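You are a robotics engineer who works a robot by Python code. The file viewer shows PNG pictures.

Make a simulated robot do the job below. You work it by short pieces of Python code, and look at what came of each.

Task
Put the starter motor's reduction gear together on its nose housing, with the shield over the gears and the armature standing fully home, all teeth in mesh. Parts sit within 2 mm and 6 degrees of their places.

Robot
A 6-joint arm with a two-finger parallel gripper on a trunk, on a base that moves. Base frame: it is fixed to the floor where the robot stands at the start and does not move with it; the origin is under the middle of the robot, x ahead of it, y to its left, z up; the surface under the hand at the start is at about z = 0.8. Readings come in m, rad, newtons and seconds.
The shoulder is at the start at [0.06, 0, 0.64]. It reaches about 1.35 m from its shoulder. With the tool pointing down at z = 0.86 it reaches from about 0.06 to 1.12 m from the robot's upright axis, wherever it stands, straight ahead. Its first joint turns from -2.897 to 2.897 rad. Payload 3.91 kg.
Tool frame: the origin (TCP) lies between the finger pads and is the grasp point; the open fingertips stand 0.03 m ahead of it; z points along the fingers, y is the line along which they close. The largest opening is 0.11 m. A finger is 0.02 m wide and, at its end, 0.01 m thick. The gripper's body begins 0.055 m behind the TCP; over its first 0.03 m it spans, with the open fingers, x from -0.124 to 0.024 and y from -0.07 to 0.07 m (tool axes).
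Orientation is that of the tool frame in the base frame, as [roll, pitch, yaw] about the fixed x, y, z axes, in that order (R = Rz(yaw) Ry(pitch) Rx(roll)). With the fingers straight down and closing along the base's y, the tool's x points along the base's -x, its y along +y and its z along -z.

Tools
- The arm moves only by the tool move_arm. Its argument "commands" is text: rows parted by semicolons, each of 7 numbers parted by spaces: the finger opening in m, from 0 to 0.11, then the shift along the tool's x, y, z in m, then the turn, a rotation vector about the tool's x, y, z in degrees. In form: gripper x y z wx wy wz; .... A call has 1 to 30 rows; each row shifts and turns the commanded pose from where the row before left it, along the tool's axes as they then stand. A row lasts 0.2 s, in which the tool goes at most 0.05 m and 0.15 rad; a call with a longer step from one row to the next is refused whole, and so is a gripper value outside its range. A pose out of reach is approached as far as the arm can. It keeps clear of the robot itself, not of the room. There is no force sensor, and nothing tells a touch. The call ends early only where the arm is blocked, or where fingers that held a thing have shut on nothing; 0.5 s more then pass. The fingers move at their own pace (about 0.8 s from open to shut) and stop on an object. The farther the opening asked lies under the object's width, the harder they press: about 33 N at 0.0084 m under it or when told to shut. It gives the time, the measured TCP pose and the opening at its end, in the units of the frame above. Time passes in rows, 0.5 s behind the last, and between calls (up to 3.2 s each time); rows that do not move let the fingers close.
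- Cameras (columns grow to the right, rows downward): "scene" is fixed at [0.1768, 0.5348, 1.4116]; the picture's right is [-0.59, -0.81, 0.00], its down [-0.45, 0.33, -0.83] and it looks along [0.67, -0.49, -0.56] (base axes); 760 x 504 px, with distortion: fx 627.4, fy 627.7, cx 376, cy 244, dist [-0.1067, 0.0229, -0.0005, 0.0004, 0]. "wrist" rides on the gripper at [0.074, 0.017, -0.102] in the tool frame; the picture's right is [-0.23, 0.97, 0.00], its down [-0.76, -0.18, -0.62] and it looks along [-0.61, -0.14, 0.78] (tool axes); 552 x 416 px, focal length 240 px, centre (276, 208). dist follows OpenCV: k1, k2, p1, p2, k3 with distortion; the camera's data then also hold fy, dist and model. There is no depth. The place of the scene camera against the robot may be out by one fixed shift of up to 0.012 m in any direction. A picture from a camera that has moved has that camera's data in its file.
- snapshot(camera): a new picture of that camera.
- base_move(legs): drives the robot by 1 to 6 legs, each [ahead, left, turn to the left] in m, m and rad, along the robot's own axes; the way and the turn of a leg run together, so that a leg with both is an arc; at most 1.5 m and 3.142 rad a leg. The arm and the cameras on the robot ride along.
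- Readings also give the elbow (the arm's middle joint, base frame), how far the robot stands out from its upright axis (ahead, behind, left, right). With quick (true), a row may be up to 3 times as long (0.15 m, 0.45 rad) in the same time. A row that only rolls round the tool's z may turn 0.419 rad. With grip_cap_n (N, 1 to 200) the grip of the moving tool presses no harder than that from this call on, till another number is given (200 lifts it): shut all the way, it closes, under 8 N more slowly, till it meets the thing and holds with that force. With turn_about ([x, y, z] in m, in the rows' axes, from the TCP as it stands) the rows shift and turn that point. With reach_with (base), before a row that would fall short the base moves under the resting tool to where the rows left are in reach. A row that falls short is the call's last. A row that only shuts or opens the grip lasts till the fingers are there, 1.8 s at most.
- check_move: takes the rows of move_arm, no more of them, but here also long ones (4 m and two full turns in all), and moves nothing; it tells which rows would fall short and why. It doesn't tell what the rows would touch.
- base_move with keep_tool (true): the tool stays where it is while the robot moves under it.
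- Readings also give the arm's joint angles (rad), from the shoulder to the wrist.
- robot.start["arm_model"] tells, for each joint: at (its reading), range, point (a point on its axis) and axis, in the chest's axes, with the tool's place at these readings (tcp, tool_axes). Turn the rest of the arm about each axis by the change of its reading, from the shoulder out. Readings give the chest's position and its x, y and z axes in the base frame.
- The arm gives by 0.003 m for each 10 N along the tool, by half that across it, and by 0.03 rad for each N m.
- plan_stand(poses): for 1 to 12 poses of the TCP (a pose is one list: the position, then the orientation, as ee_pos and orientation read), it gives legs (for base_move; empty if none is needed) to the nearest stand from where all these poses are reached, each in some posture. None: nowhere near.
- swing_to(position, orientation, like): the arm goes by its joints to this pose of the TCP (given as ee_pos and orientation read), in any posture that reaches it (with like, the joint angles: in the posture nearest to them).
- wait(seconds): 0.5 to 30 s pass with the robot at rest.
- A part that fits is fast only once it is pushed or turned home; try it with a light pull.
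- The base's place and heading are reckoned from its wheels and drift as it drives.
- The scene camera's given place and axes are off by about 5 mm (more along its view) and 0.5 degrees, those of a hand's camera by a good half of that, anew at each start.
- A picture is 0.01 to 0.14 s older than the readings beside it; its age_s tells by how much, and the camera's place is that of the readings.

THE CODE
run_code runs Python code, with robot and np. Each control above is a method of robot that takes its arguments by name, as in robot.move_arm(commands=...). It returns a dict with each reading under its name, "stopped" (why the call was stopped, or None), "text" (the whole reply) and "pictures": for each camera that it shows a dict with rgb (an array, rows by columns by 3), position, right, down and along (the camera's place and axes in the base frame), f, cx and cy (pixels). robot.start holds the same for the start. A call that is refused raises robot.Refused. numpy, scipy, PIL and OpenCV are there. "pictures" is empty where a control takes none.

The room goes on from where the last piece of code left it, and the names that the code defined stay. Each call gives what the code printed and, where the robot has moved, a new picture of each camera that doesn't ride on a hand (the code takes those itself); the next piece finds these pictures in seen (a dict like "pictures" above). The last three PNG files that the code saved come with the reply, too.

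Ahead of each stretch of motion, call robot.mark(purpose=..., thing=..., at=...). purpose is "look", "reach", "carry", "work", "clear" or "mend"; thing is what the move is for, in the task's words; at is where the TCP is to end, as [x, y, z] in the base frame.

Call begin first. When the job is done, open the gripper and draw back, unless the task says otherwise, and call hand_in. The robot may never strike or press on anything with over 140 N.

Request:
begin()

```text
The code runs in /workdir/runs/start0.
clock: 0.0
ee_pos: [0.5998, 0.0045, 1.0849]
orientation: [-3.141, 0.0, -3.141]
gripper_width: 0.1101
joint angles: [-0.01, -0.094, 0.0, 1.644, 0.0, 1.588, 0.01]
elbow: [0.0473, 0.0007, 1.2361]
robot x, y, heading: [0.003, 0.005, -0.001]
stands out: [0.726, 0.305, 0.305, 0.305]
chest position: [0.0628, -0.0002, 0.6382]
chest axes: [[1.0, 0.0, -0.0026], [0.0, 1.0, 0.0], [0.0026, 0.0, 1.0]]
at 0 s; pictures: scene
```

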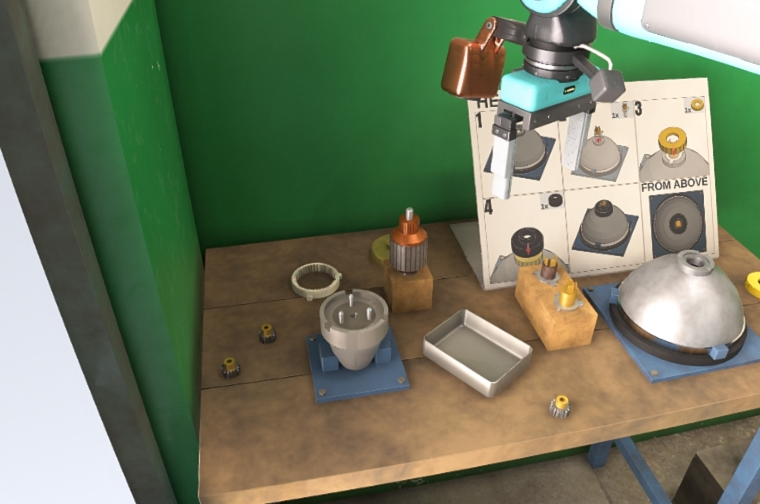

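```python
from PIL import Image
import cv2, json
print({k:(v if k!='pictures' else None) for k,v in robot.start.items()})
s=robot.snapshot(camera='scene'); w=robot.snapshot(camera='wrist')
S=s['pictures']['scene']; W=w['pictures']['wrist']
print({k:v for k,v in S.items() if k!='rgb'}); print({k:v for k,v in W.items() if k!='rgb'})
def crop(P,box,sc,name):
    im=Image.fromarray(P['rgb'] if isinstance(P,dict) else P).crop(box); im=im.resize((int(im.width*sc),int(im.height*sc)),Image.BICUBIC); im.save(name)
crop(S,(200,190,460,420),5,'a.png'); crop(W,(0,0,552,416),2,'w.png'); crop(S,(440,60,760,430),3.5,'b.png')
```

```text
{'stopped': None, 'text': 'clock: 0.0\nee_pos: [0.5998, 0.0045, 1.0849]\norientation: [-3.141, 0.0, -3.141]\ngripper_width: 0.1101\njoint angles: [-0.01, -0.094, 0.0, 1.644, 0.0, 1.588, 0.01]\nelbow: [0.0473, 0.0007, 1.2361]\nrobot x, y, heading: [0.003, 0.005, -0.001]\nstands out: [0.726, 0.305, 0.305, 0.305]\nchest position: [0.0628, -0.0002, 0.6382]\nchest axes: [[1.0, 0.0, -0.0026], [0.0, 1.0, 0.0], [0.0026, 0.0, 1.0]]', 'clock': 0.0, 'ee_pos': [0.5998, 0.0045, 1.0849], 'orientation': [-3.141, 0.0, -3.141], 'gripper_width': 0.1101, 'joint angles': [-0.01, -0.094, 0.0, 1.644, 0.0, 1.588, 0.01], 'elbow': [0.0473, 0.0007, 1.2361], 'robot x, y, heading': [0.003, 0.005, -0.001], 'stands out': [0.726, 0.305, 0.305, 0.305], 'chest position': [0.0628, -0.0002, 0.6382], 'chest axes': [[1.0, 0.0, -0.0026], [0.0, 1.0, 0.0], [0.0026, 0.0, 1.0]], 'pictures': None, 'arm_model': {'at': [-0.01012, -0.0939, 0.0, 1.64462, 0.00035, 1.58895, 0.0103], 'range': [[-2.86234, 2.86234], [-1.46608, 2.05949], [0.0, 0.0], [0.03491, 2.56563], [-2.86234, 2.86234], [-2.00713, 2.00713], [-3.00197, 3.00197]], 'point': [[-0.0013, 0.0, -0.1493], [-0.0016, 0.0, 0.0007], [-0.0188, -0.0002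, 0.1777], [-0.0127, -0.0001, 0.5952], [0.1613, 0.0016, 0.6454], [0.5332, 0.0054, 0.6538], [0.5336, 0.0054, 0.5838]], 'axis': [[0.0026, 0.0, -1.0], [-0.0101, 0.9999, 0.0], [0.0, 0.0, 0.0], [-0.0101, 0.9999, 0.0], [0.9997, 0.0101, 0.0227], [-0.0101, 0.9999, 0.0003], [0.0046, 0.0003, -1.0]], 'slides': [False, False, False, False, False, False, False], 'tcp': [0.5342, 0.0055, 0.4488], 'tool_axes': [[-1.0, 0.0001, -0.0046], [0.0001, 1.0, 0.0003], [0.0046, 0.0003, -1.0]]}}
{'position': array([0.1768, 0.5348, 1.4116]), 'right': array([-0.5896, -0.8077,  0.    ]), 'down': array([-0.4546,  0.3318, -0.8266]), 'along': array([ 0.6677, -0.4873, -0.5628]), 'f': 627.4, 'cx': 376.0, 'cy': 244.0, 'fy': 627.7, 'dist': array([-0.1067,  0.0229, -0.0005,  0.0004,  0.    ]), 'model': 'radial', 'age_s': 0.066}
{'position': array([0.5257, 0.0217, 1.1864]), 'right': array([ 0.2275,  0.9737, -0.001 ]), 'down': array([ 0.7613, -0.1773,  0.6236]), 'along': array([ 0.6072, -0.1427, -0.7816]), 'f': 239.6, 'cx': 276.0, 'cy': 208.0, 'age_s': 0.035}
at 0 s; pictures: a.png, w.png, b.png
```

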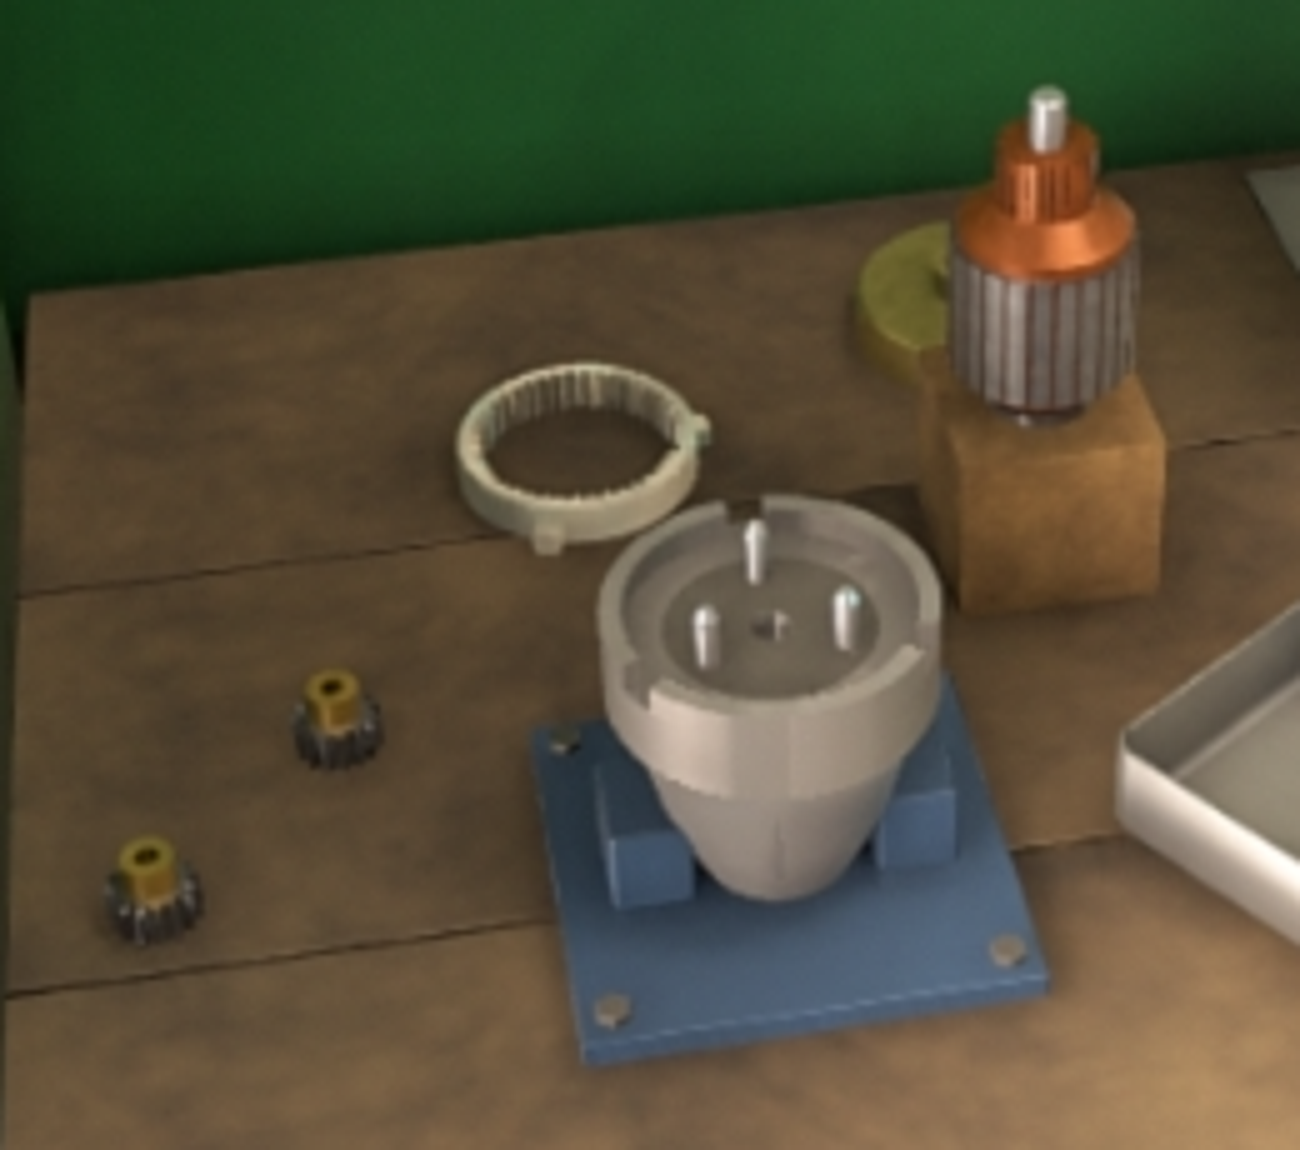

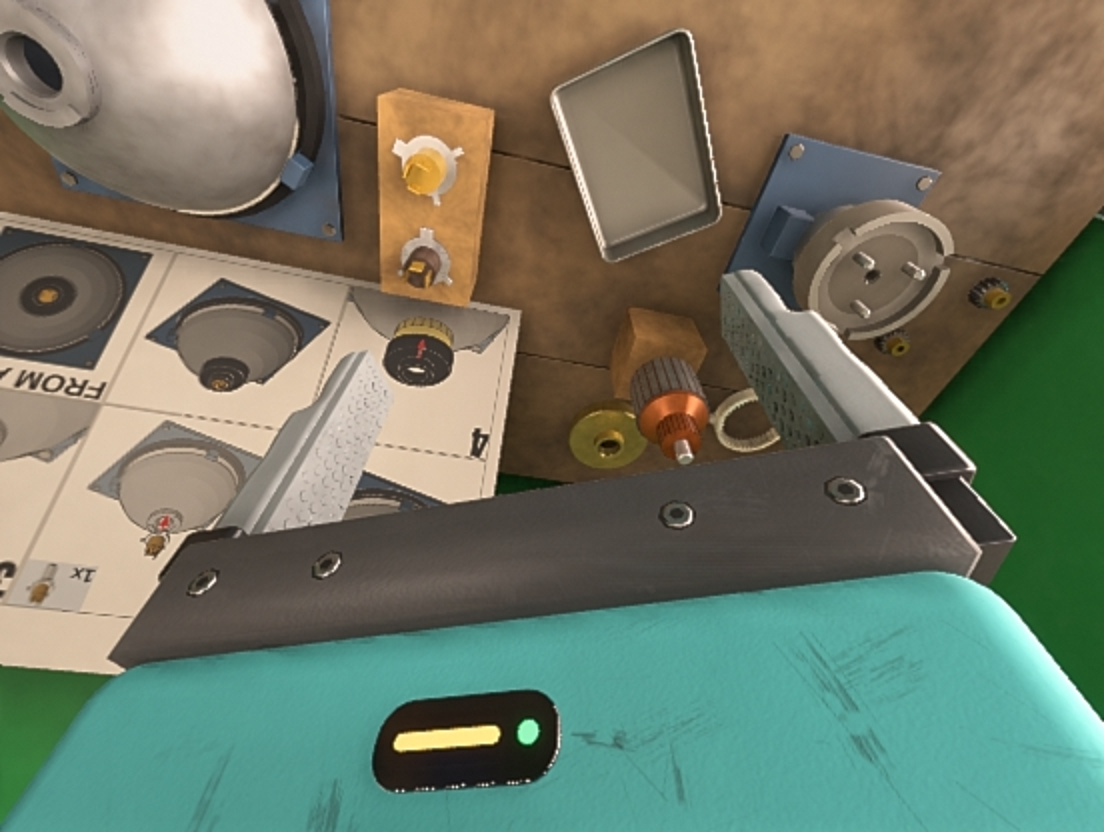

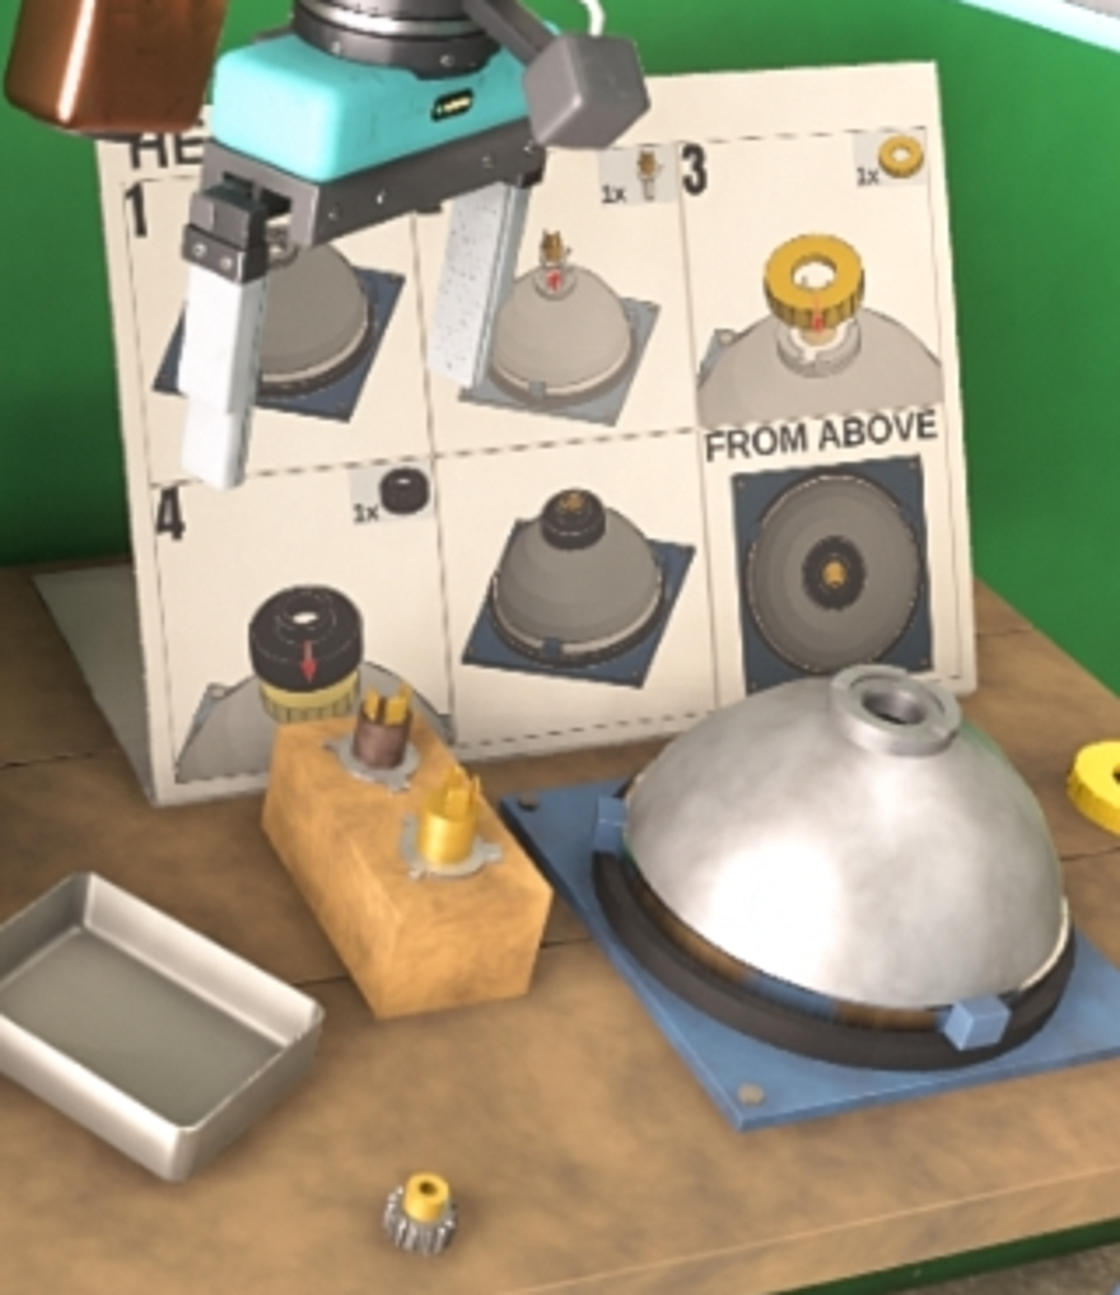

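```python
from scipy.spatial.transform import Rotation as Rot
from scipy.optimize import least_squares
from PIL import ImageDraw
def camR(P): return np.array([P['right'],P['down'],P['along']],float)
def proj(P,X):
    X=np.atleast_2d(np.array(X,float)); c=(X-P['position'])@camR(P).T
    x=c[:,0]/c[:,2]; y=c[:,1]/c[:,2]
    if 'dist' in P:
        k1,k2,p1,p2,k3=P['dist']; r2=x*x+y*y; g=1+k1*r2+k2*r2**2+k3*r2**3
        x,y=x*g+2*p1*x*y+p2*(r2+2*x*x), y*g+p1*(r2+2*y*y)+2*p2*x*y
    return np.stack([P['f']*x+P['cx'],P.get('fy',P['f'])*y+P['cy']],1)
def ray(P,u,v):
    if 'dist' in P:
        K=np.array([[P['f'],0,P['cx']],[0,P['fy'],P['cy']],[0,0,1]])
        x,y=cv2.undistortPoints(np.array([[[u,v]]],float),K,np.array(P['dist']))[0,0]
    else: x=(u-P['cx'])/P['f']; y=(v-P['cy'])/P['f']
    d=np.array([x,y,1])@camR(P); return d/np.linalg.norm(d)
def onz(P,u,v,z):
    d=ray(P,u,v); return P['position']+d*(z-P['position'][2])/d[2]
def tri(obs):
    A=np.zeros((3,3));b=np.zeros(3)
    for P,u,v in obs:
        d=ray(P,u,v);M=np.eye(3)-np.outer(d,d);A+=M;b+=M@P['position']
    X=np.linalg.solve(A,b)
    return X,[np.round(proj(P,X)[0]-[u,v],1) for P,u,v in obs]
def gcrop(P,box,sc,name,step=10,pts=None,gain=1.0,lines=None):
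    a=P['rgb'] if isinstance(P,dict) else P
    a=np.clip(a.astype(float)*gain,0,255).astype(np.uint8)
    im=Image.fromarray(a).crop(box); im=im.resize((int(im.width*sc),int(im.height*sc)),Image.LANCZOS)
    d=ImageDraw.Draw(im)
    f=lambda u,v:((u+.5-box[0])*sc,(v+.5-box[1])*sc)
    if step:
      for u in range((box[0]//step+1)*step,box[2],step):
        x,_=f(u,0); d.line([(x,0),(x,8)],fill=(255,255,0)); d.text((x+2,8),str(u),fill=(255,255,0))
      for v in range((box[1]//step+1)*step,box[3],step):
        _,y=f(0,v); d.line([(0,y),(8,y)],fill=(255,255,0)); d.text((10,y-5),str(v),fill=(255,255,0))
    if pts is not None:
        for u,v in pts:
            x,y=f(u,v); d.ellipse([x-1.2,y-1.2,x+1.2,y+1.2],fill=(255,0,0))
    if lines is not None:
        for L in lines: d.line([f(u,v) for u,v in L],fill=(0,255,255),width=1)
    im.save(name)
S0,W0=S,W
gcrop(W0,(385,85,520,190),9,'a.png'); gcrop(S0,(280,250,400,350),10,'b.png'); gcrop(W0,(275,145,400,245),9,'c.png')
```

```text
at 0 s; pictures: a.png, b.png, c.png
```

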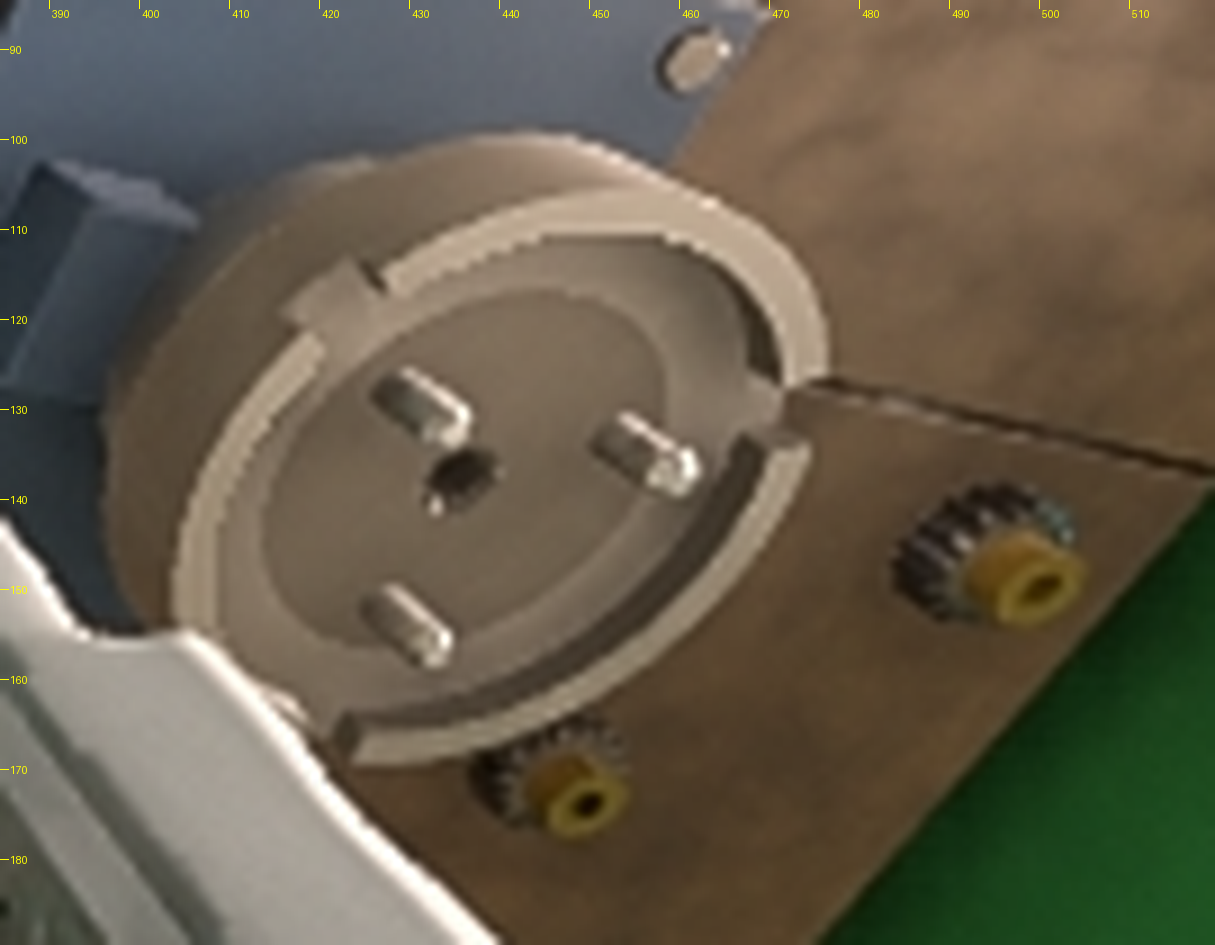

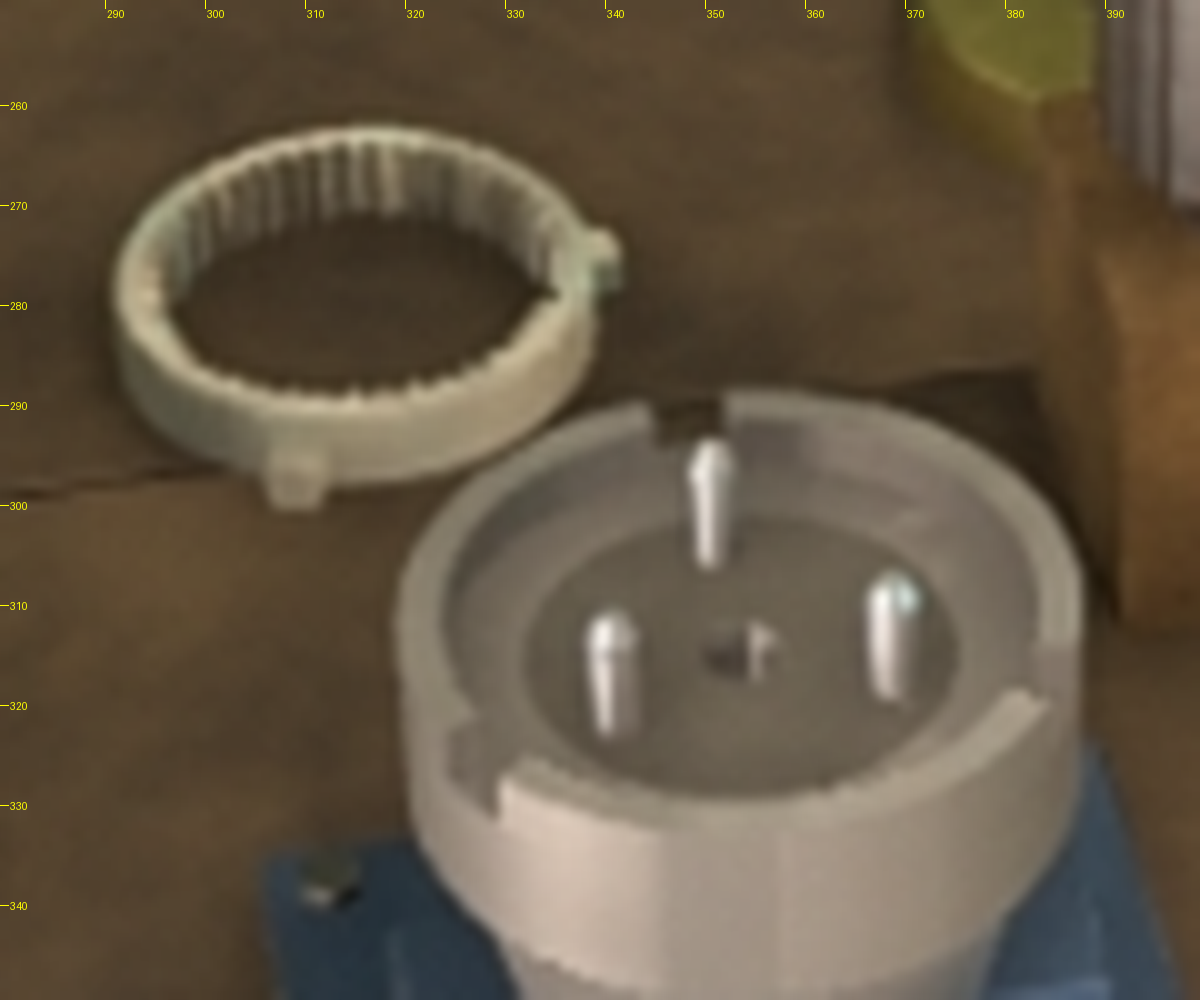

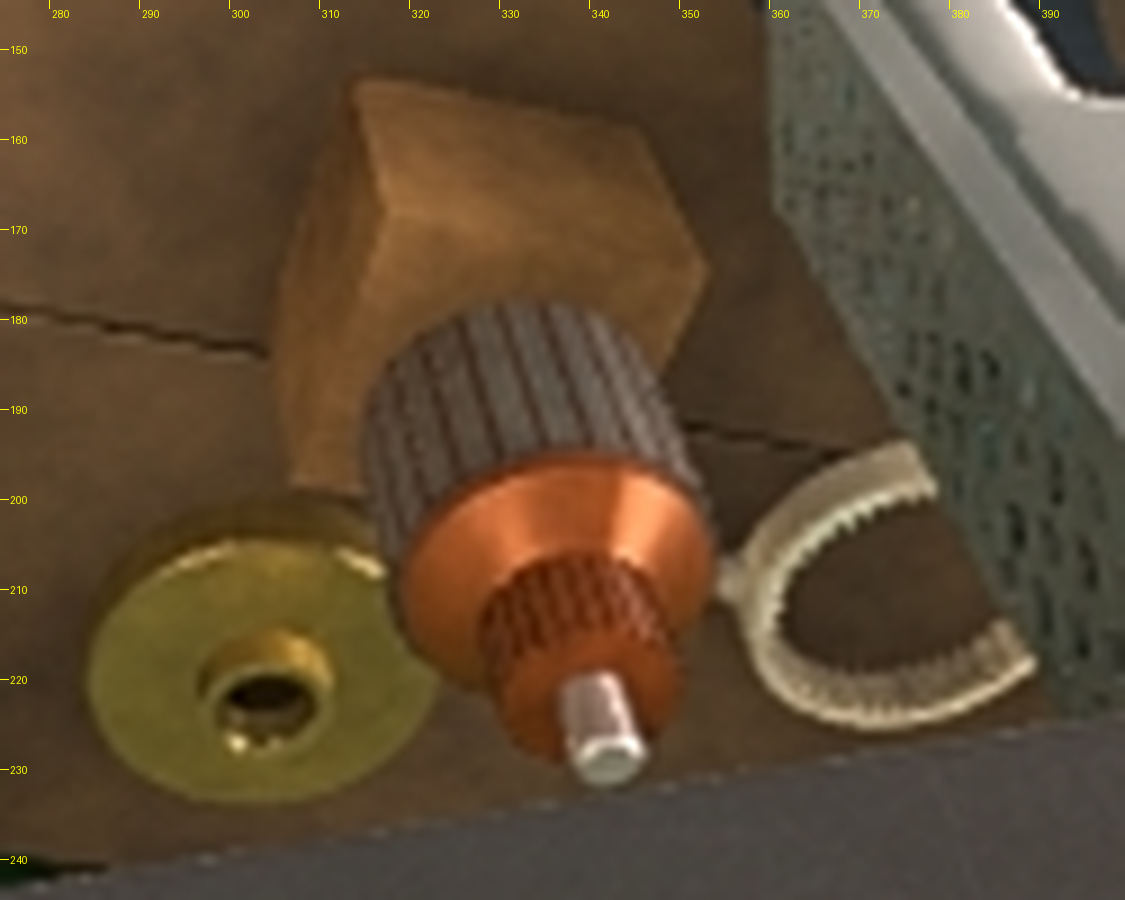

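```python
np.set_printoptions(precision=4,suppress=True,linewidth=160)
pairs={'hole':((353.7,314.5),(435.7,137.5)),
'pinA_top':((350.6,294.5),(433,156.5)),
'pinB_top':((369,308),(435,132.3)),
'pinC_top':((340.6,312),(460,137.5)),
'arm_top':((409.3,209.5),(342.3,229)),
'pl1_top':((229,361),(500.3,149.5)),
'pl2_top':((266,327),(449.8,173.5)),
'bolt1':((322,391.5),(462,91.5)),
'bolt2':((401,379.2),(398,75)),
}
for k,(a,b) in pairs.items(): print(k,tri([(S0,*a),(W0,*b)]))
gcrop(S0,(210,310,290,390),12,'a.png'); gcrop(S0,(360,195,450,320),9,'b.png'); gcrop(S0,(535,380,590,430),14,'c.png')
```

```text
hole (array([0.6916, 0.1957, 0.884 ]), [array([-0.8, -0.8]), array([-0.5, -0.9])])
pinA_top (array([0.7094, 0.1874, 0.9009]), [array([-0.4, -0.5]), array([-0.3, -0.5])])
pinB_top (array([0.6748, 0.1838, 0.9008]), [array([-1. , -1.1]), array([-0.7, -1.3])])
pinC_top (array([0.6901, 0.2162, 0.8994]), [array([-0.7, -0.8]), array([-0.5, -0.9])])
arm_top (array([0.7543, 0.0562, 0.9603]), [array([-0.2, -0.2]), array([-0.1, -0.2])])
pl1_top (array([0.775 , 0.3415, 0.8174]), [array([-0.5, -0.6]), array([-0.3, -0.5])])
pl2_top (array([0.8043, 0.2697, 0.8188]), [array([-0.3, -0.3]), array([-0.2, -0.3])])
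bolt1 (array([0.6678, 0.2648, 0.8064]), [array([-1.6, -1.5]), array([-0.8, -1.6])])
bolt2 (array([0.6236, 0.1713, 0.8086]), [array([-1.9, -1.3]), array([-1. , -1.8])])
at 0 s; pictures: a.png, b.png, c.png
```

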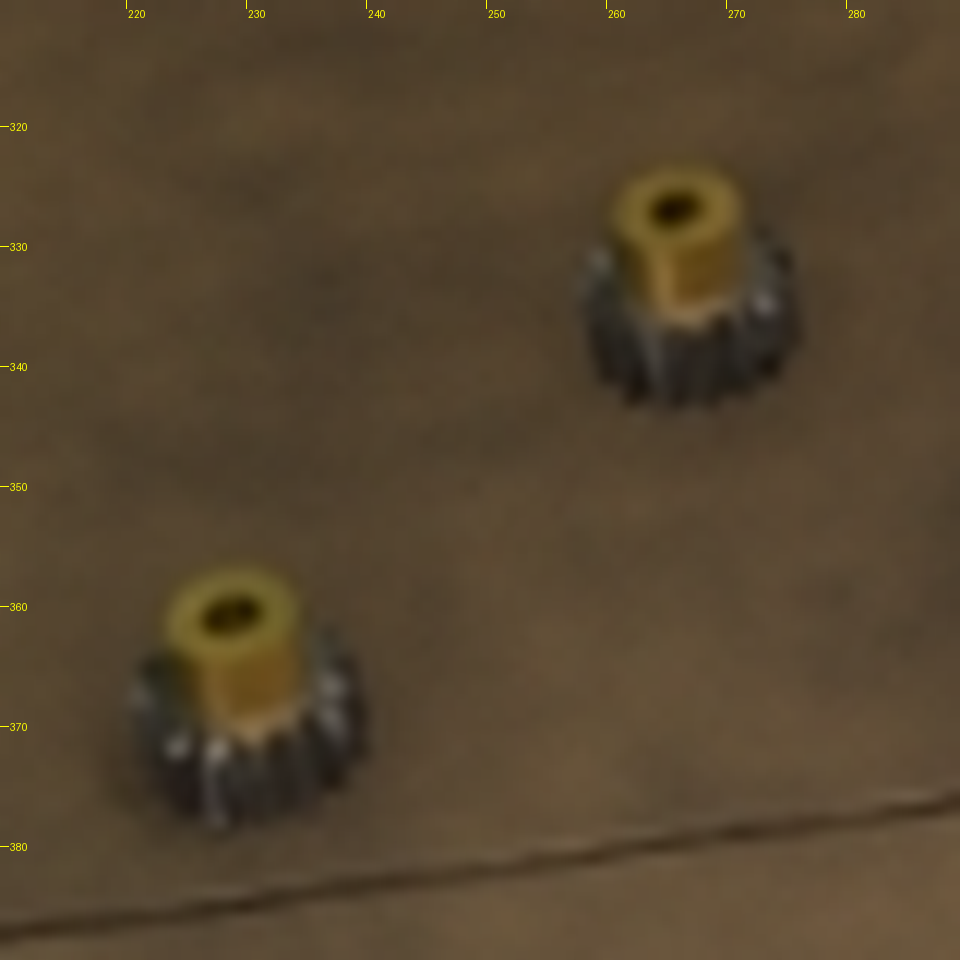

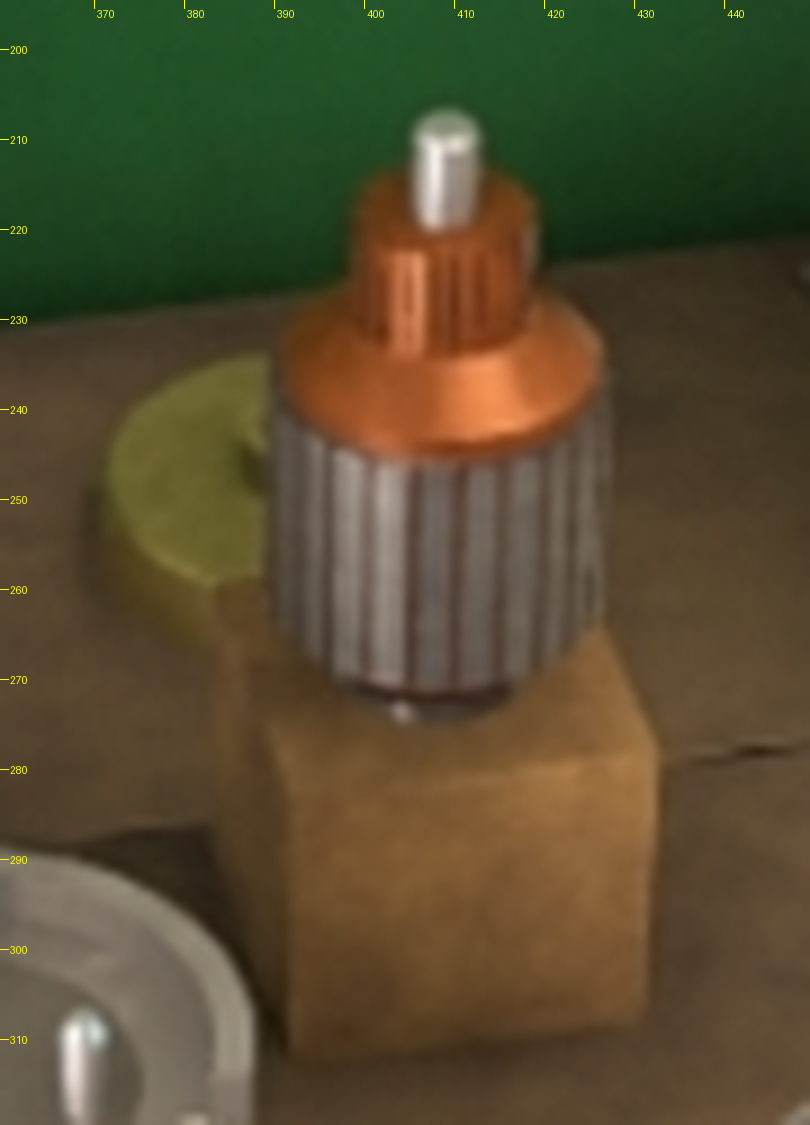

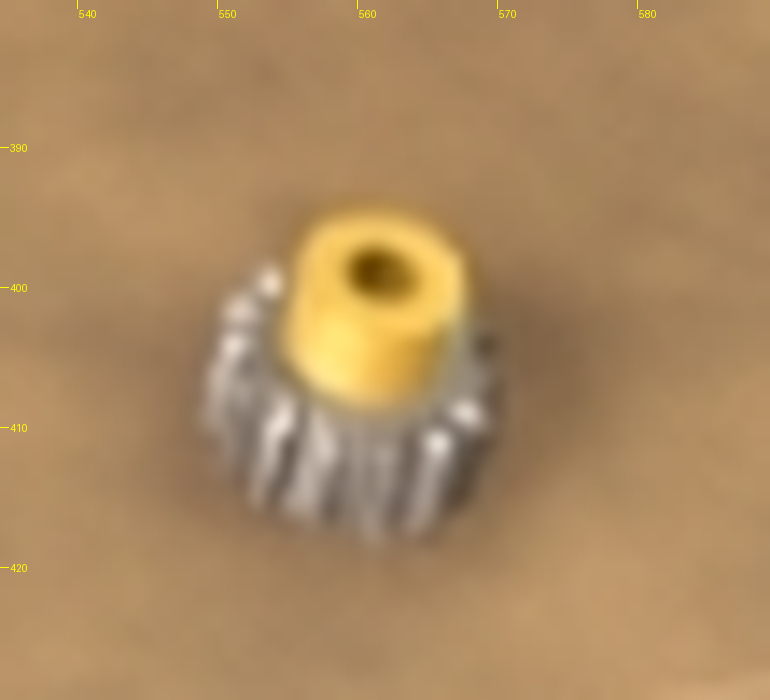

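```python
zt=0.797
for k,p in {'backleft':(206,249),'back2':(450,224),'left_front':(199,470),'front1':(225,478),'front2':(755,390),'backright':(722,226),'ring':(315,284),'pl3':(559,411),'wallcorner':(204,262),'board1':(484,289),'board2':(450,225),'board3':(718,257)}.items(): print(k,onz(S0,*p,zt))
print('shield',onz(W0,304,218,0.813), 'ring',onz(W0,376,211,0.81))
print('pl3',onz(S0,561.5,399,0.818))
Image.fromarray(S0['rgb']).resize((1520,1008),Image.LANCZOS).save('a.png')
print(robot.check_move(commands='0.11 -0.2 0.33 0.25 0 0 0')['text'])
```

```text
backleft [1.0673 0.2499 0.797 ]
back2 [ 0.8786 -0.1449  0.797 ]
left_front [0.6518 0.4415 0.797 ]
front1 [0.6246 0.4213 0.797 ]
front2 [ 0.3253 -0.2025  0.797 ]
backright [ 0.571  -0.5576  0.797 ]
ring [0.8718 0.1479 0.797 ]
pl3 [0.4658 0.037  0.797 ]
wallcorner [1.0332 0.2683 0.797 ]
board1 [ 0.7033 -0.0607  0.797 ]
board2 [ 0.8761 -0.1427  0.797 ]
board3 [ 0.5222 -0.4544  0.797 ]
shield [0.8546 0.0038 0.813 ] ring [0.8717 0.1488 0.81  ]
pl3 [0.467  0.0365 0.818 ]
every row is in reach
at 0 s; pictures: scene, a.png
```

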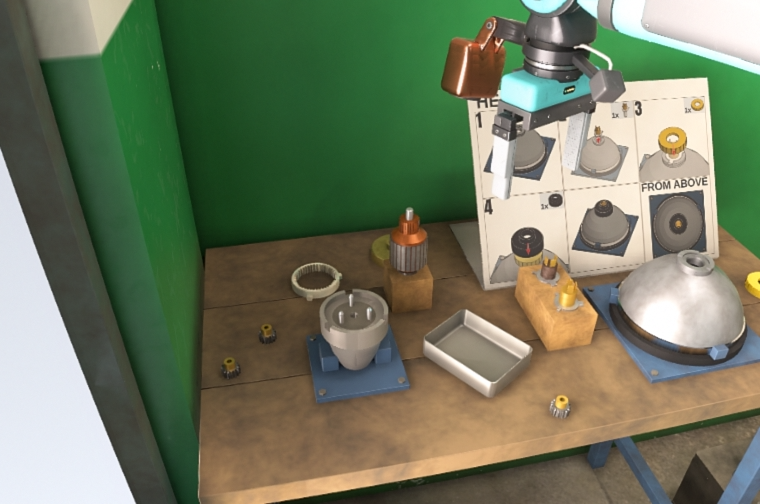

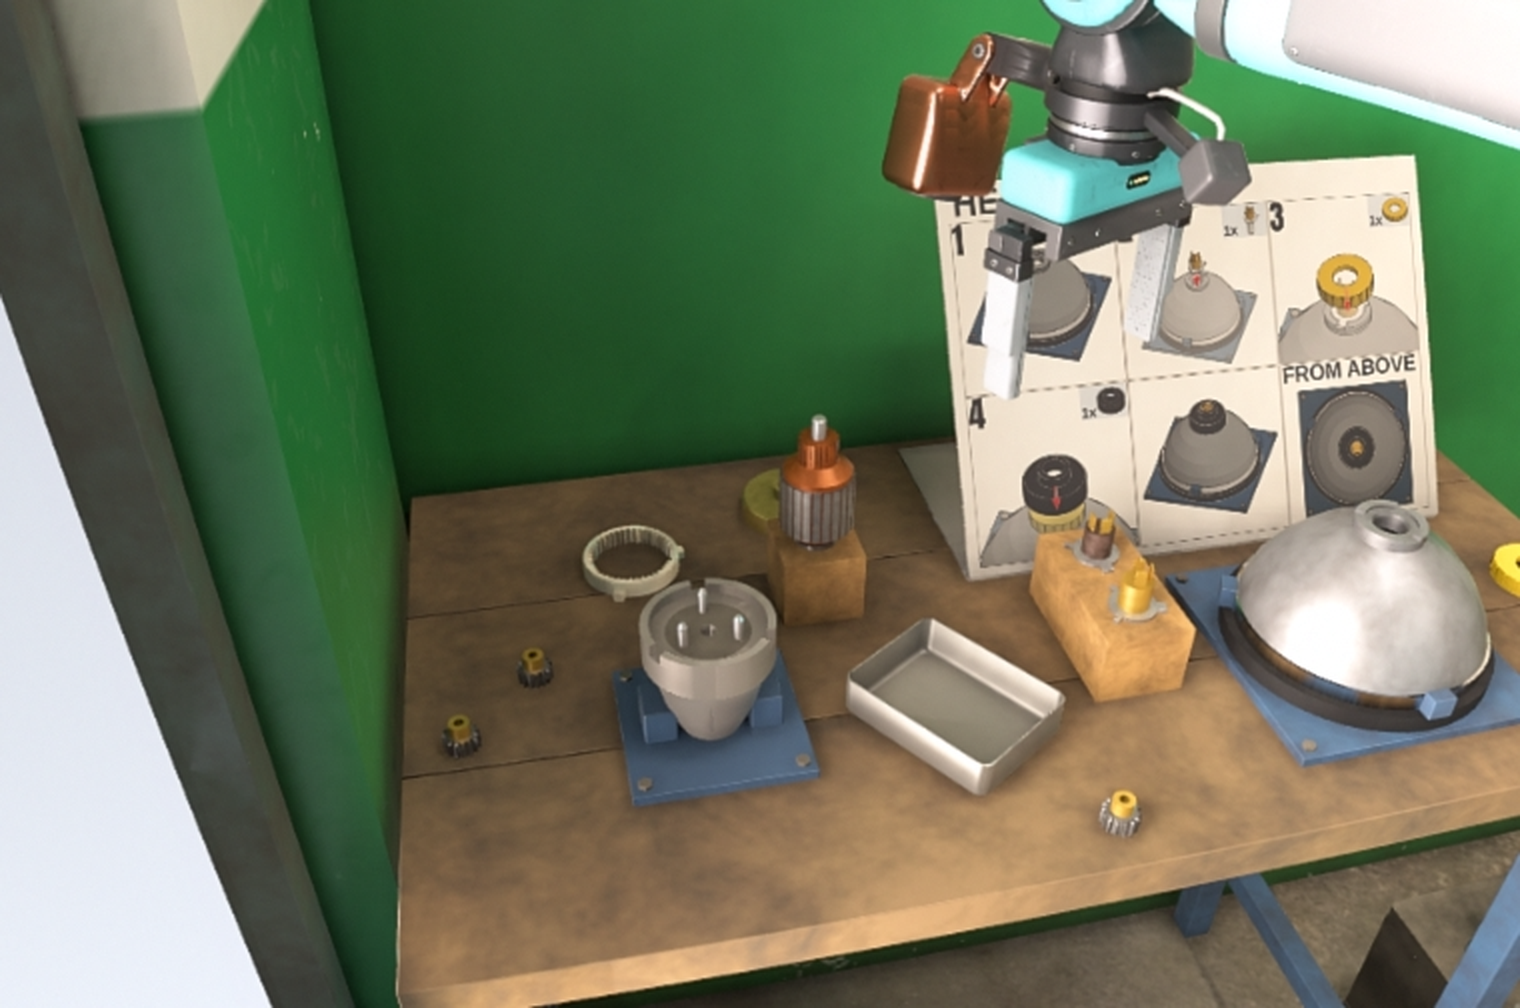

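```python
def circ(c,r,z=None,n=72,a0=0,a1=360):
    t=np.radians(np.linspace(a0,a1,n)); z=c[2] if z is None else z
    return np.stack([c[0]+r*np.cos(t),c[1]+r*np.sin(t),np.full(n,z)],1)
def fitcirc(P,px,z):
    Q=np.array([onz(P,u,v,z)[:2] for u,v in px])
    r=least_squares(lambda p:np.linalg.norm(Q-p[:2],axis=1)-p[2],[*Q.mean(0),0.03]); return r.x,np.abs(r.fun).max()
hc,_=fitcirc(S0,[(319.3,311),(388,310),(354,288.4),(352,332.5),(330,295.3),(378,294.5),(384,320),(329.5,327.5)],0.893); print(hc,_)
for p in [(348.5,290.5),(385,316.5),(327.5,324.5)]:
    q=onz(S0,*p,0.893)[:2]-hc[:2]; print('notch',np.degrees(np.arctan2(q[1],q[0])),np.linalg.norm(q))
rc,_=fitcirc(S0,[(290.8,278),(317,262),(338.7,276),(313,291.3),(297,268),(333,267)],0.811); print(rc,_)
for p in [(309.2,294),(339.5,273.5)]:
    q=onz(S0,*p,0.807)[:2]-rc[:2]; print('lug',np.degrees(np.arctan2(q[1],q[0])),np.linalg.norm(q))
e=onz(S0,206,249,zt)-onz(S0,199,470,zt); dd=e/np.linalg.norm(e); ll=np.array([-dd[1],dd[0],0]); print(dd,ll)
for p in [(155,0),(175,115),(204,262),(101,55),(150,262),(193,440)]:
    r=ray(S0,*p); print(p,(r@ll)/(r@dd))
print('cam',S0['position']@dd,S0['position']@ll,'corner',onz(S0,206,249,zt)@dd,onz(S0,206,249,zt)@ll)
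def onplane(P,u,v,n,c):
    d=ray(P,u,v); n=np.array(n,float); return P['position']+d*(c-P['position']@n)/(d@n)
gcrop(S0,(425,0,665,210),5,'a.png'); gcrop(S0,(130,150,260,504),3,'b.png',step=20,gain=2); gcrop(W0,(430,60,552,416),3,'c.png',step=20,gain=2)
```

```text
[0.6888 0.1965 0.0436] 0.0008314084528440596
notch -24.744289818155593 0.039986226184727594
notch -144.47169776324543 0.042016841083409244
notch 95.91424234423624 0.042425606918608784
[0.8732 0.1467 0.0379] 0.0007683763421577547
lug 135.9502333738374 0.04003242501345835
lug -107.81947395827862 0.04062637266076449
[ 0.9081 -0.4187  0.    ] [0.4187 0.9081 0.    ]
(155, 0) 0.13454794855970142
(175, 115) 0.13430686987791174
(204, 262) 0.13108258112429066
(101, 55) 0.22947914763269364
(150, 262) 0.2291634562447774
(193, 440) 0.23693468769585255
cam -0.06334689368779411 0.5596931758205628 corner 0.864620559956885 0.6738058099139729
at 0 s; pictures: a.png, b.png, c.png
```

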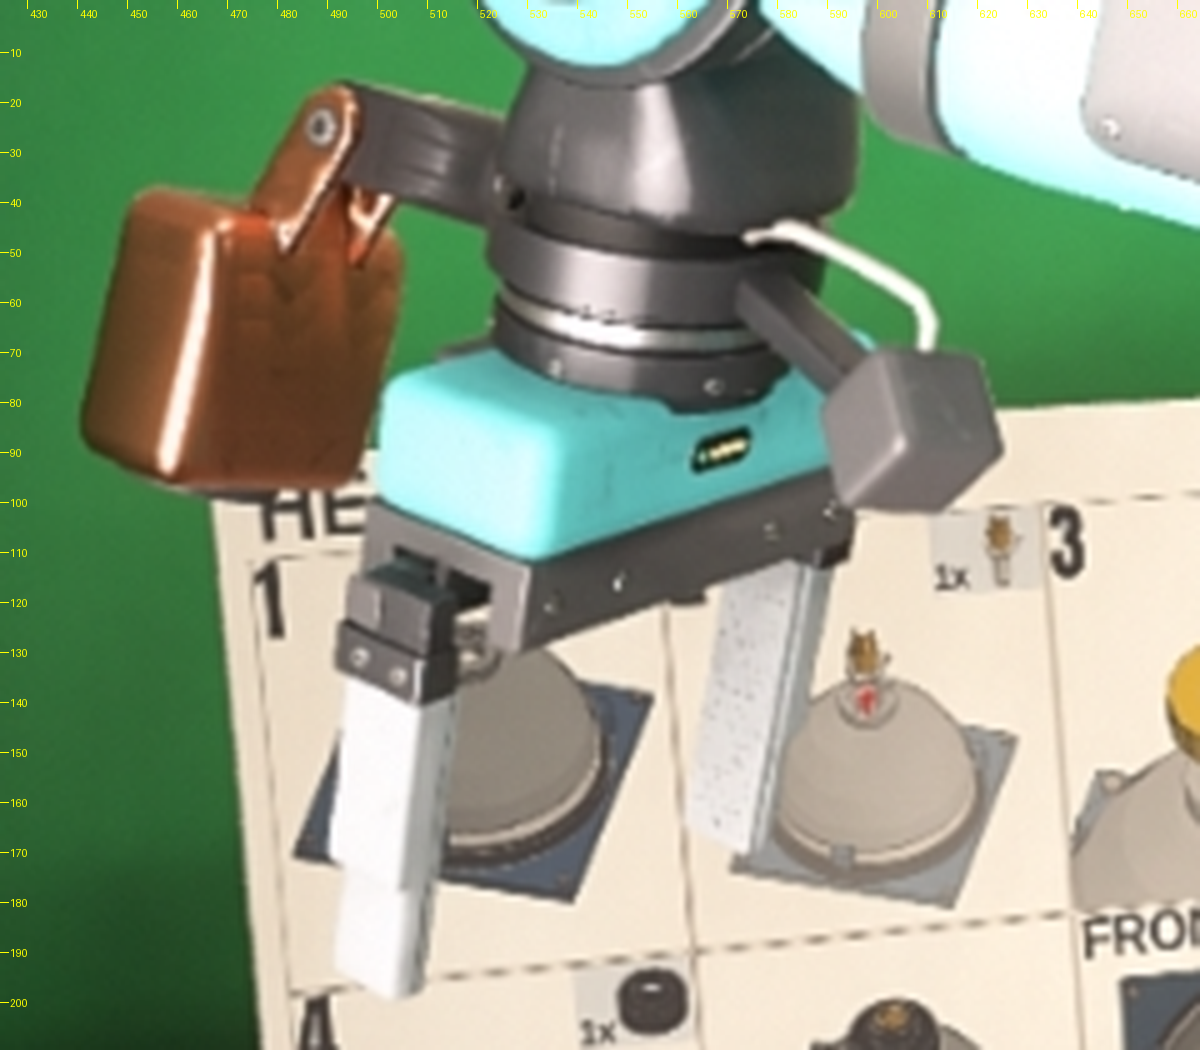

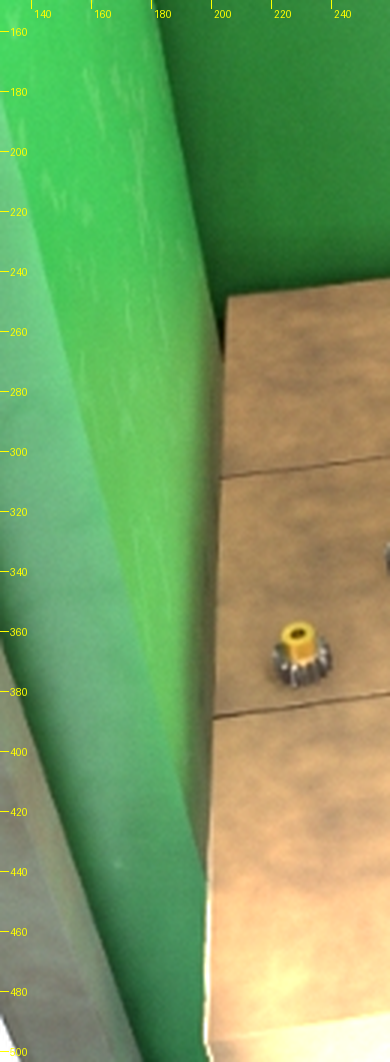

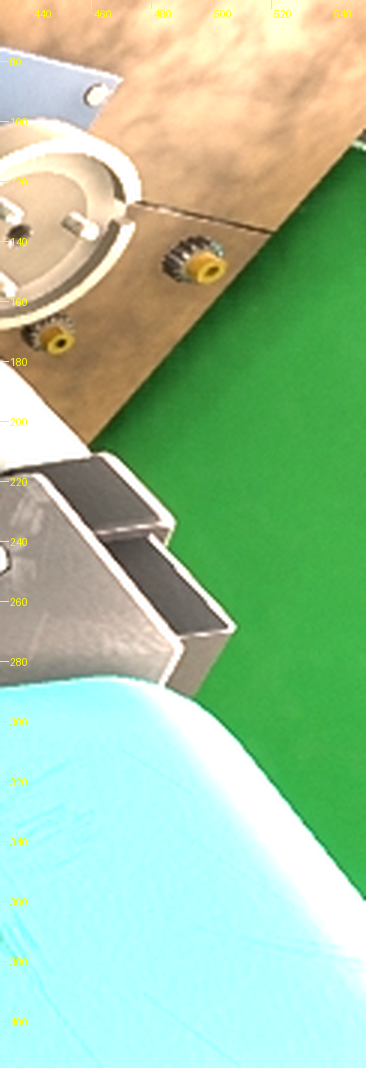

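```python
r1=ray(S0,101,55)[:2]; r2=ray(W0,548,108)[:2]
t=np.linalg.solve(np.array([r1,-r2]).T,(W0['position']-S0['position'])[:2]); q=S0['position'][:2]+t[0]*r1; print('wall edge',q,q@dd[:2],q@ll[:2])
R0=Rot.from_matrix(np.diag([-1.,1,-1]))
def RY(psi): return Rot.from_euler('z',psi,degrees=True)*R0
st={'p':np.array(robot.start['ee_pos']),'R':Rot.from_euler('xyz',robot.start['orientation']),'g':0.11}
LOG=[]; VIEWS={}
def meas(r): return np.array(r['ee_pos']),Rot.from_euler('xyz',r['orientation'])
def rows_from(poses):
    p,R=st['p'],st['R']; out=[]
    for q,Q,g in poses:
        d=R.inv().apply(q-p); w=(R.inv()*Q).as_rotvec(degrees=True)
        out.append('%.4f %.6f %.6f %.6f %.4f %.4f %.4f'%(g,*d,*w)); p,R=q,Q
    return '; '.join(out)
def send(poses,quiet=False,**kw):
    r=robot.move_arm(commands=rows_from(poses),**kw)
    st['p'],st['R'],st['g']=np.array(poses[-1][0]),poses[-1][1],poses[-1][2]
    p,R=meas(r); LOG.append((st['p'].copy(),st['R'],p,R,r['gripper_width'],r['clock']))
    if not quiet or r['stopped']: print('t',r['clock'],'cmd',st['p'],'meas',p,'err mm',np.round((p-st['p'])*1000,1),'rot',np.round((R*st['R'].inv()).as_rotvec(degrees=True),2),'g',r['gripper_width'],'stopped',r['stopped'])
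    if r['stopped']: print(r['text'])
    return r
def plan(pts,R=None,g=None,v=0.04,w=7.5,n=None,rr=(0,1),gr=(0,1)):
    """smooth path (B-spline with pts as control points) from the commanded pose"""
    from scipy.interpolate import BSpline
    C=np.array([st['p']]+[np.array(x,float) for x in pts]); k=min(2,len(C)-1)
    kn=np.r_[np.zeros(k),np.linspace(0,1,len(C)-k+1),np.ones(k)]
    X=BSpline(kn,C,k)(np.linspace(0,1,400)); s=np.r_[0,np.cumsum(np.linalg.norm(np.diff(X,axis=0),axis=1))]
    R=st['R'] if R is None else R; g=st['g'] if g is None else g
    rv=(R*st['R'].inv()).as_rotvec(); ang=np.degrees(np.linalg.norm(rv))
    def prof(n):
        m=max(1,min(3,n//3)); wv=np.array([min(1,(i+1)/(m+.5),(n-i)/(m+.5)) for i in range(n)]); return np.cumsum(wv)/wv.sum()
    if n is None:
        n=1
        while True:
            mx=np.diff(np.r_[0,prof(n)]).max()
            if mx*s[-1]<=v and mx*ang/(rr[1]-rr[0])<=w: break
            n+=1
    out=[]
    for u in prof(n):
        q=np.array([np.interp(u*s[-1],s,X[:,j]) for j in range(3)]) if s[-1]>1e-9 else C[-1]
        a=np.clip((u-rr[0])/(rr[1]-rr[0]),0,1); b=np.clip((u-gr[0])/(gr[1]-gr[0]),0,1)
        out.append((q,Rot.from_rotvec(rv*a)*st['R'],st['g']+(g-st['g'])*b))
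    return out
def view(name,save=True):
    r=robot.snapshot(camera='wrist'); P=dict(r['pictures']['wrist']); P['p'],P['R']=meas(r); P['g']=r['gripper_width']; P['cp'],P['cR']=st['p'].copy(),st['R']
    P['scene']=robot.snapshot(camera='scene')['pictures']['scene']
    VIEWS[name]=P
    if save: gcrop(P,(0,0,552,300),2.5,'w.png',step=50)
    return P
view('start',False)
robot.mark(purpose='reach',thing='ring gear',at=[0.873,0.147,0.835])
r=send(plan([(0.64,0.12,1.04),(0.72,0.165,1.005)],RY(7),0.10))
print(r['pictures'].keys(), r['text'])
V=view('h1')
```

```text
wall edge [0.735  0.4179] 0.49254913145521395 0.6872597218427826
Traceback (most recent call last):
  File "code6", line 50, in <module>
    view('start',False)
    ~~~~^^^^^^^^^^^^^^^
  File "code6", line 45, in view
    r=robot.snapshot(camera='wrist'); P=dict(r['pictures']['wrist']); P['p'],P['R']=meas(r); P['g']=r['gripper_width']; P['cp'],P['cR']=st['p'].copy(),st['R']
                                                                                    ~~~~^^^
  File "code6", line 8, in meas
    def meas(r): return np.array(r['ee_pos']),Rot.from_euler('xyz',r['orientation'])
                                 ~^^^^^^^^^^
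KeyError: 'ee_pos'
at 0 s; pictures: none, as the robot has not moved
```

```python
print(robot.snapshot(camera='wrist')['text'])
LOG.append((st['p'].copy(),st['R'],*meas(robot.start),0.1101,0.0))
def view(name,save=True):
    r=robot.snapshot(camera='wrist'); P=dict(r['pictures']['wrist']); P['p'],P['R'],P['g']=LOG[-1][2:5]; P['cp'],P['cR']=st['p'].copy(),st['R']
    P['scene']=robot.snapshot(camera='scene')['pictures']['scene']
    VIEWS[name]=P
    if save: gcrop(P,(0,0,552,300),2.5,'w.png',step=50)
    return P
view('start',False)
robot.mark(purpose='reach',thing='ring gear',at=[0.873,0.147,0.835])
r=send(plan([(0.64,0.12,1.04),(0.72,0.165,1.005)],RY(7),0.10))
print(r['pictures'].keys(), r['text'])
V=view('h1')
```

```text
taken
t 2.8 cmd [0.72  0.165 1.005] meas [0.7191 0.1655 1.0056] err mm [-0.9  0.5  0.6] rot [ 0.09  0.01 -0.21] g 0.1002 stopped None
dict_keys([]) clock: 2.8
ee_pos: [0.7191, 0.1655, 1.0056]
orientation: [3.14, 0.0, -3.023]
gripper_width: 0.1002
joint angles: [-0.248, 0.134, 0.0, 1.534, 0.002, 1.47, 0.126]
elbow: [0.1807, 0.0321, 1.2184]
joints allow a turn about the tool's z of: [2.793, -3.142]
robot x, y, heading: [0.003, 0.005, -0.001]
stands out: [0.845, 0.305, 0.305, 0.305]
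chest position: [0.0624, 0.0023, 0.6386]
chest axes: [[1.0, 0.0, -0.0036], [0.0, 1.0, -0.0007], [0.0036, 0.0007, 1.0]]
at 3 s; pictures: scene, w.png
```

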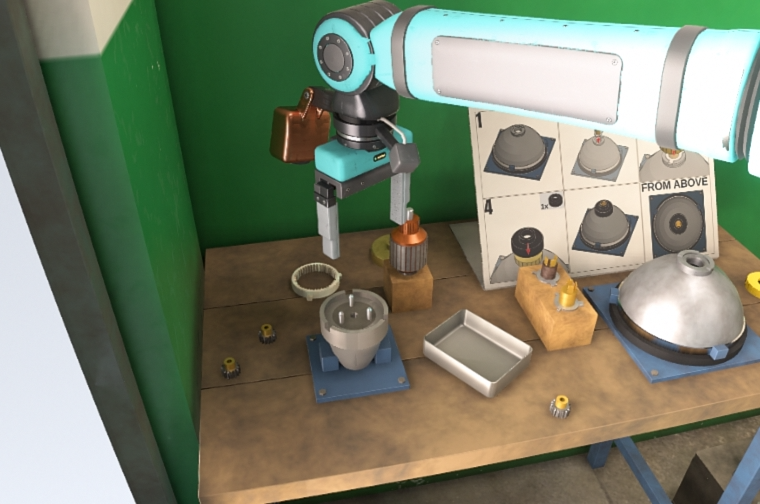

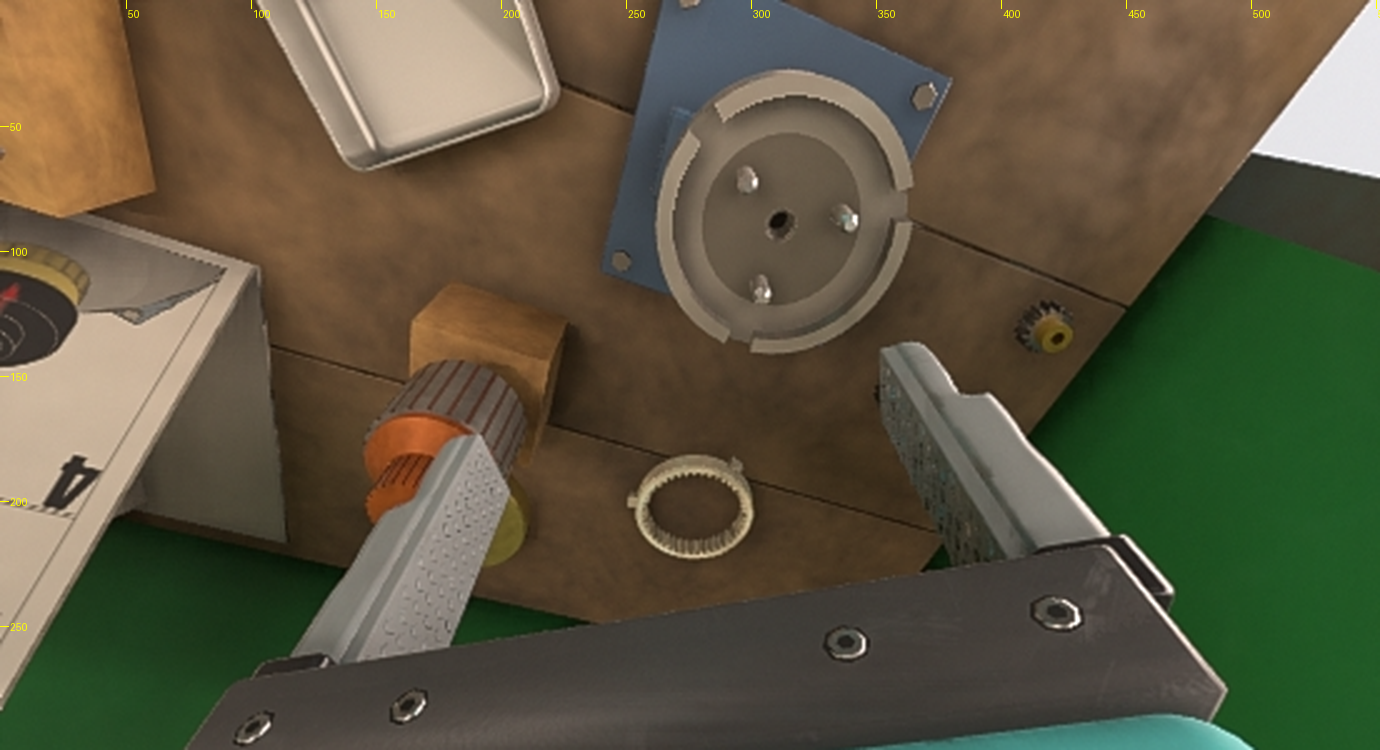

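```python
H1=VIEWS['h1']
gcrop(H1,(235,15,390,150),8,'a.png',gain=1.3); gcrop(H1,(240,170,315,235),14,'b.png',gain=1.3); gcrop(H1,(395,110,440,150),20,'c.png',step=5,gain=1.6)
```

```text
at 3 s; pictures: a.png, b.png, c.png
```

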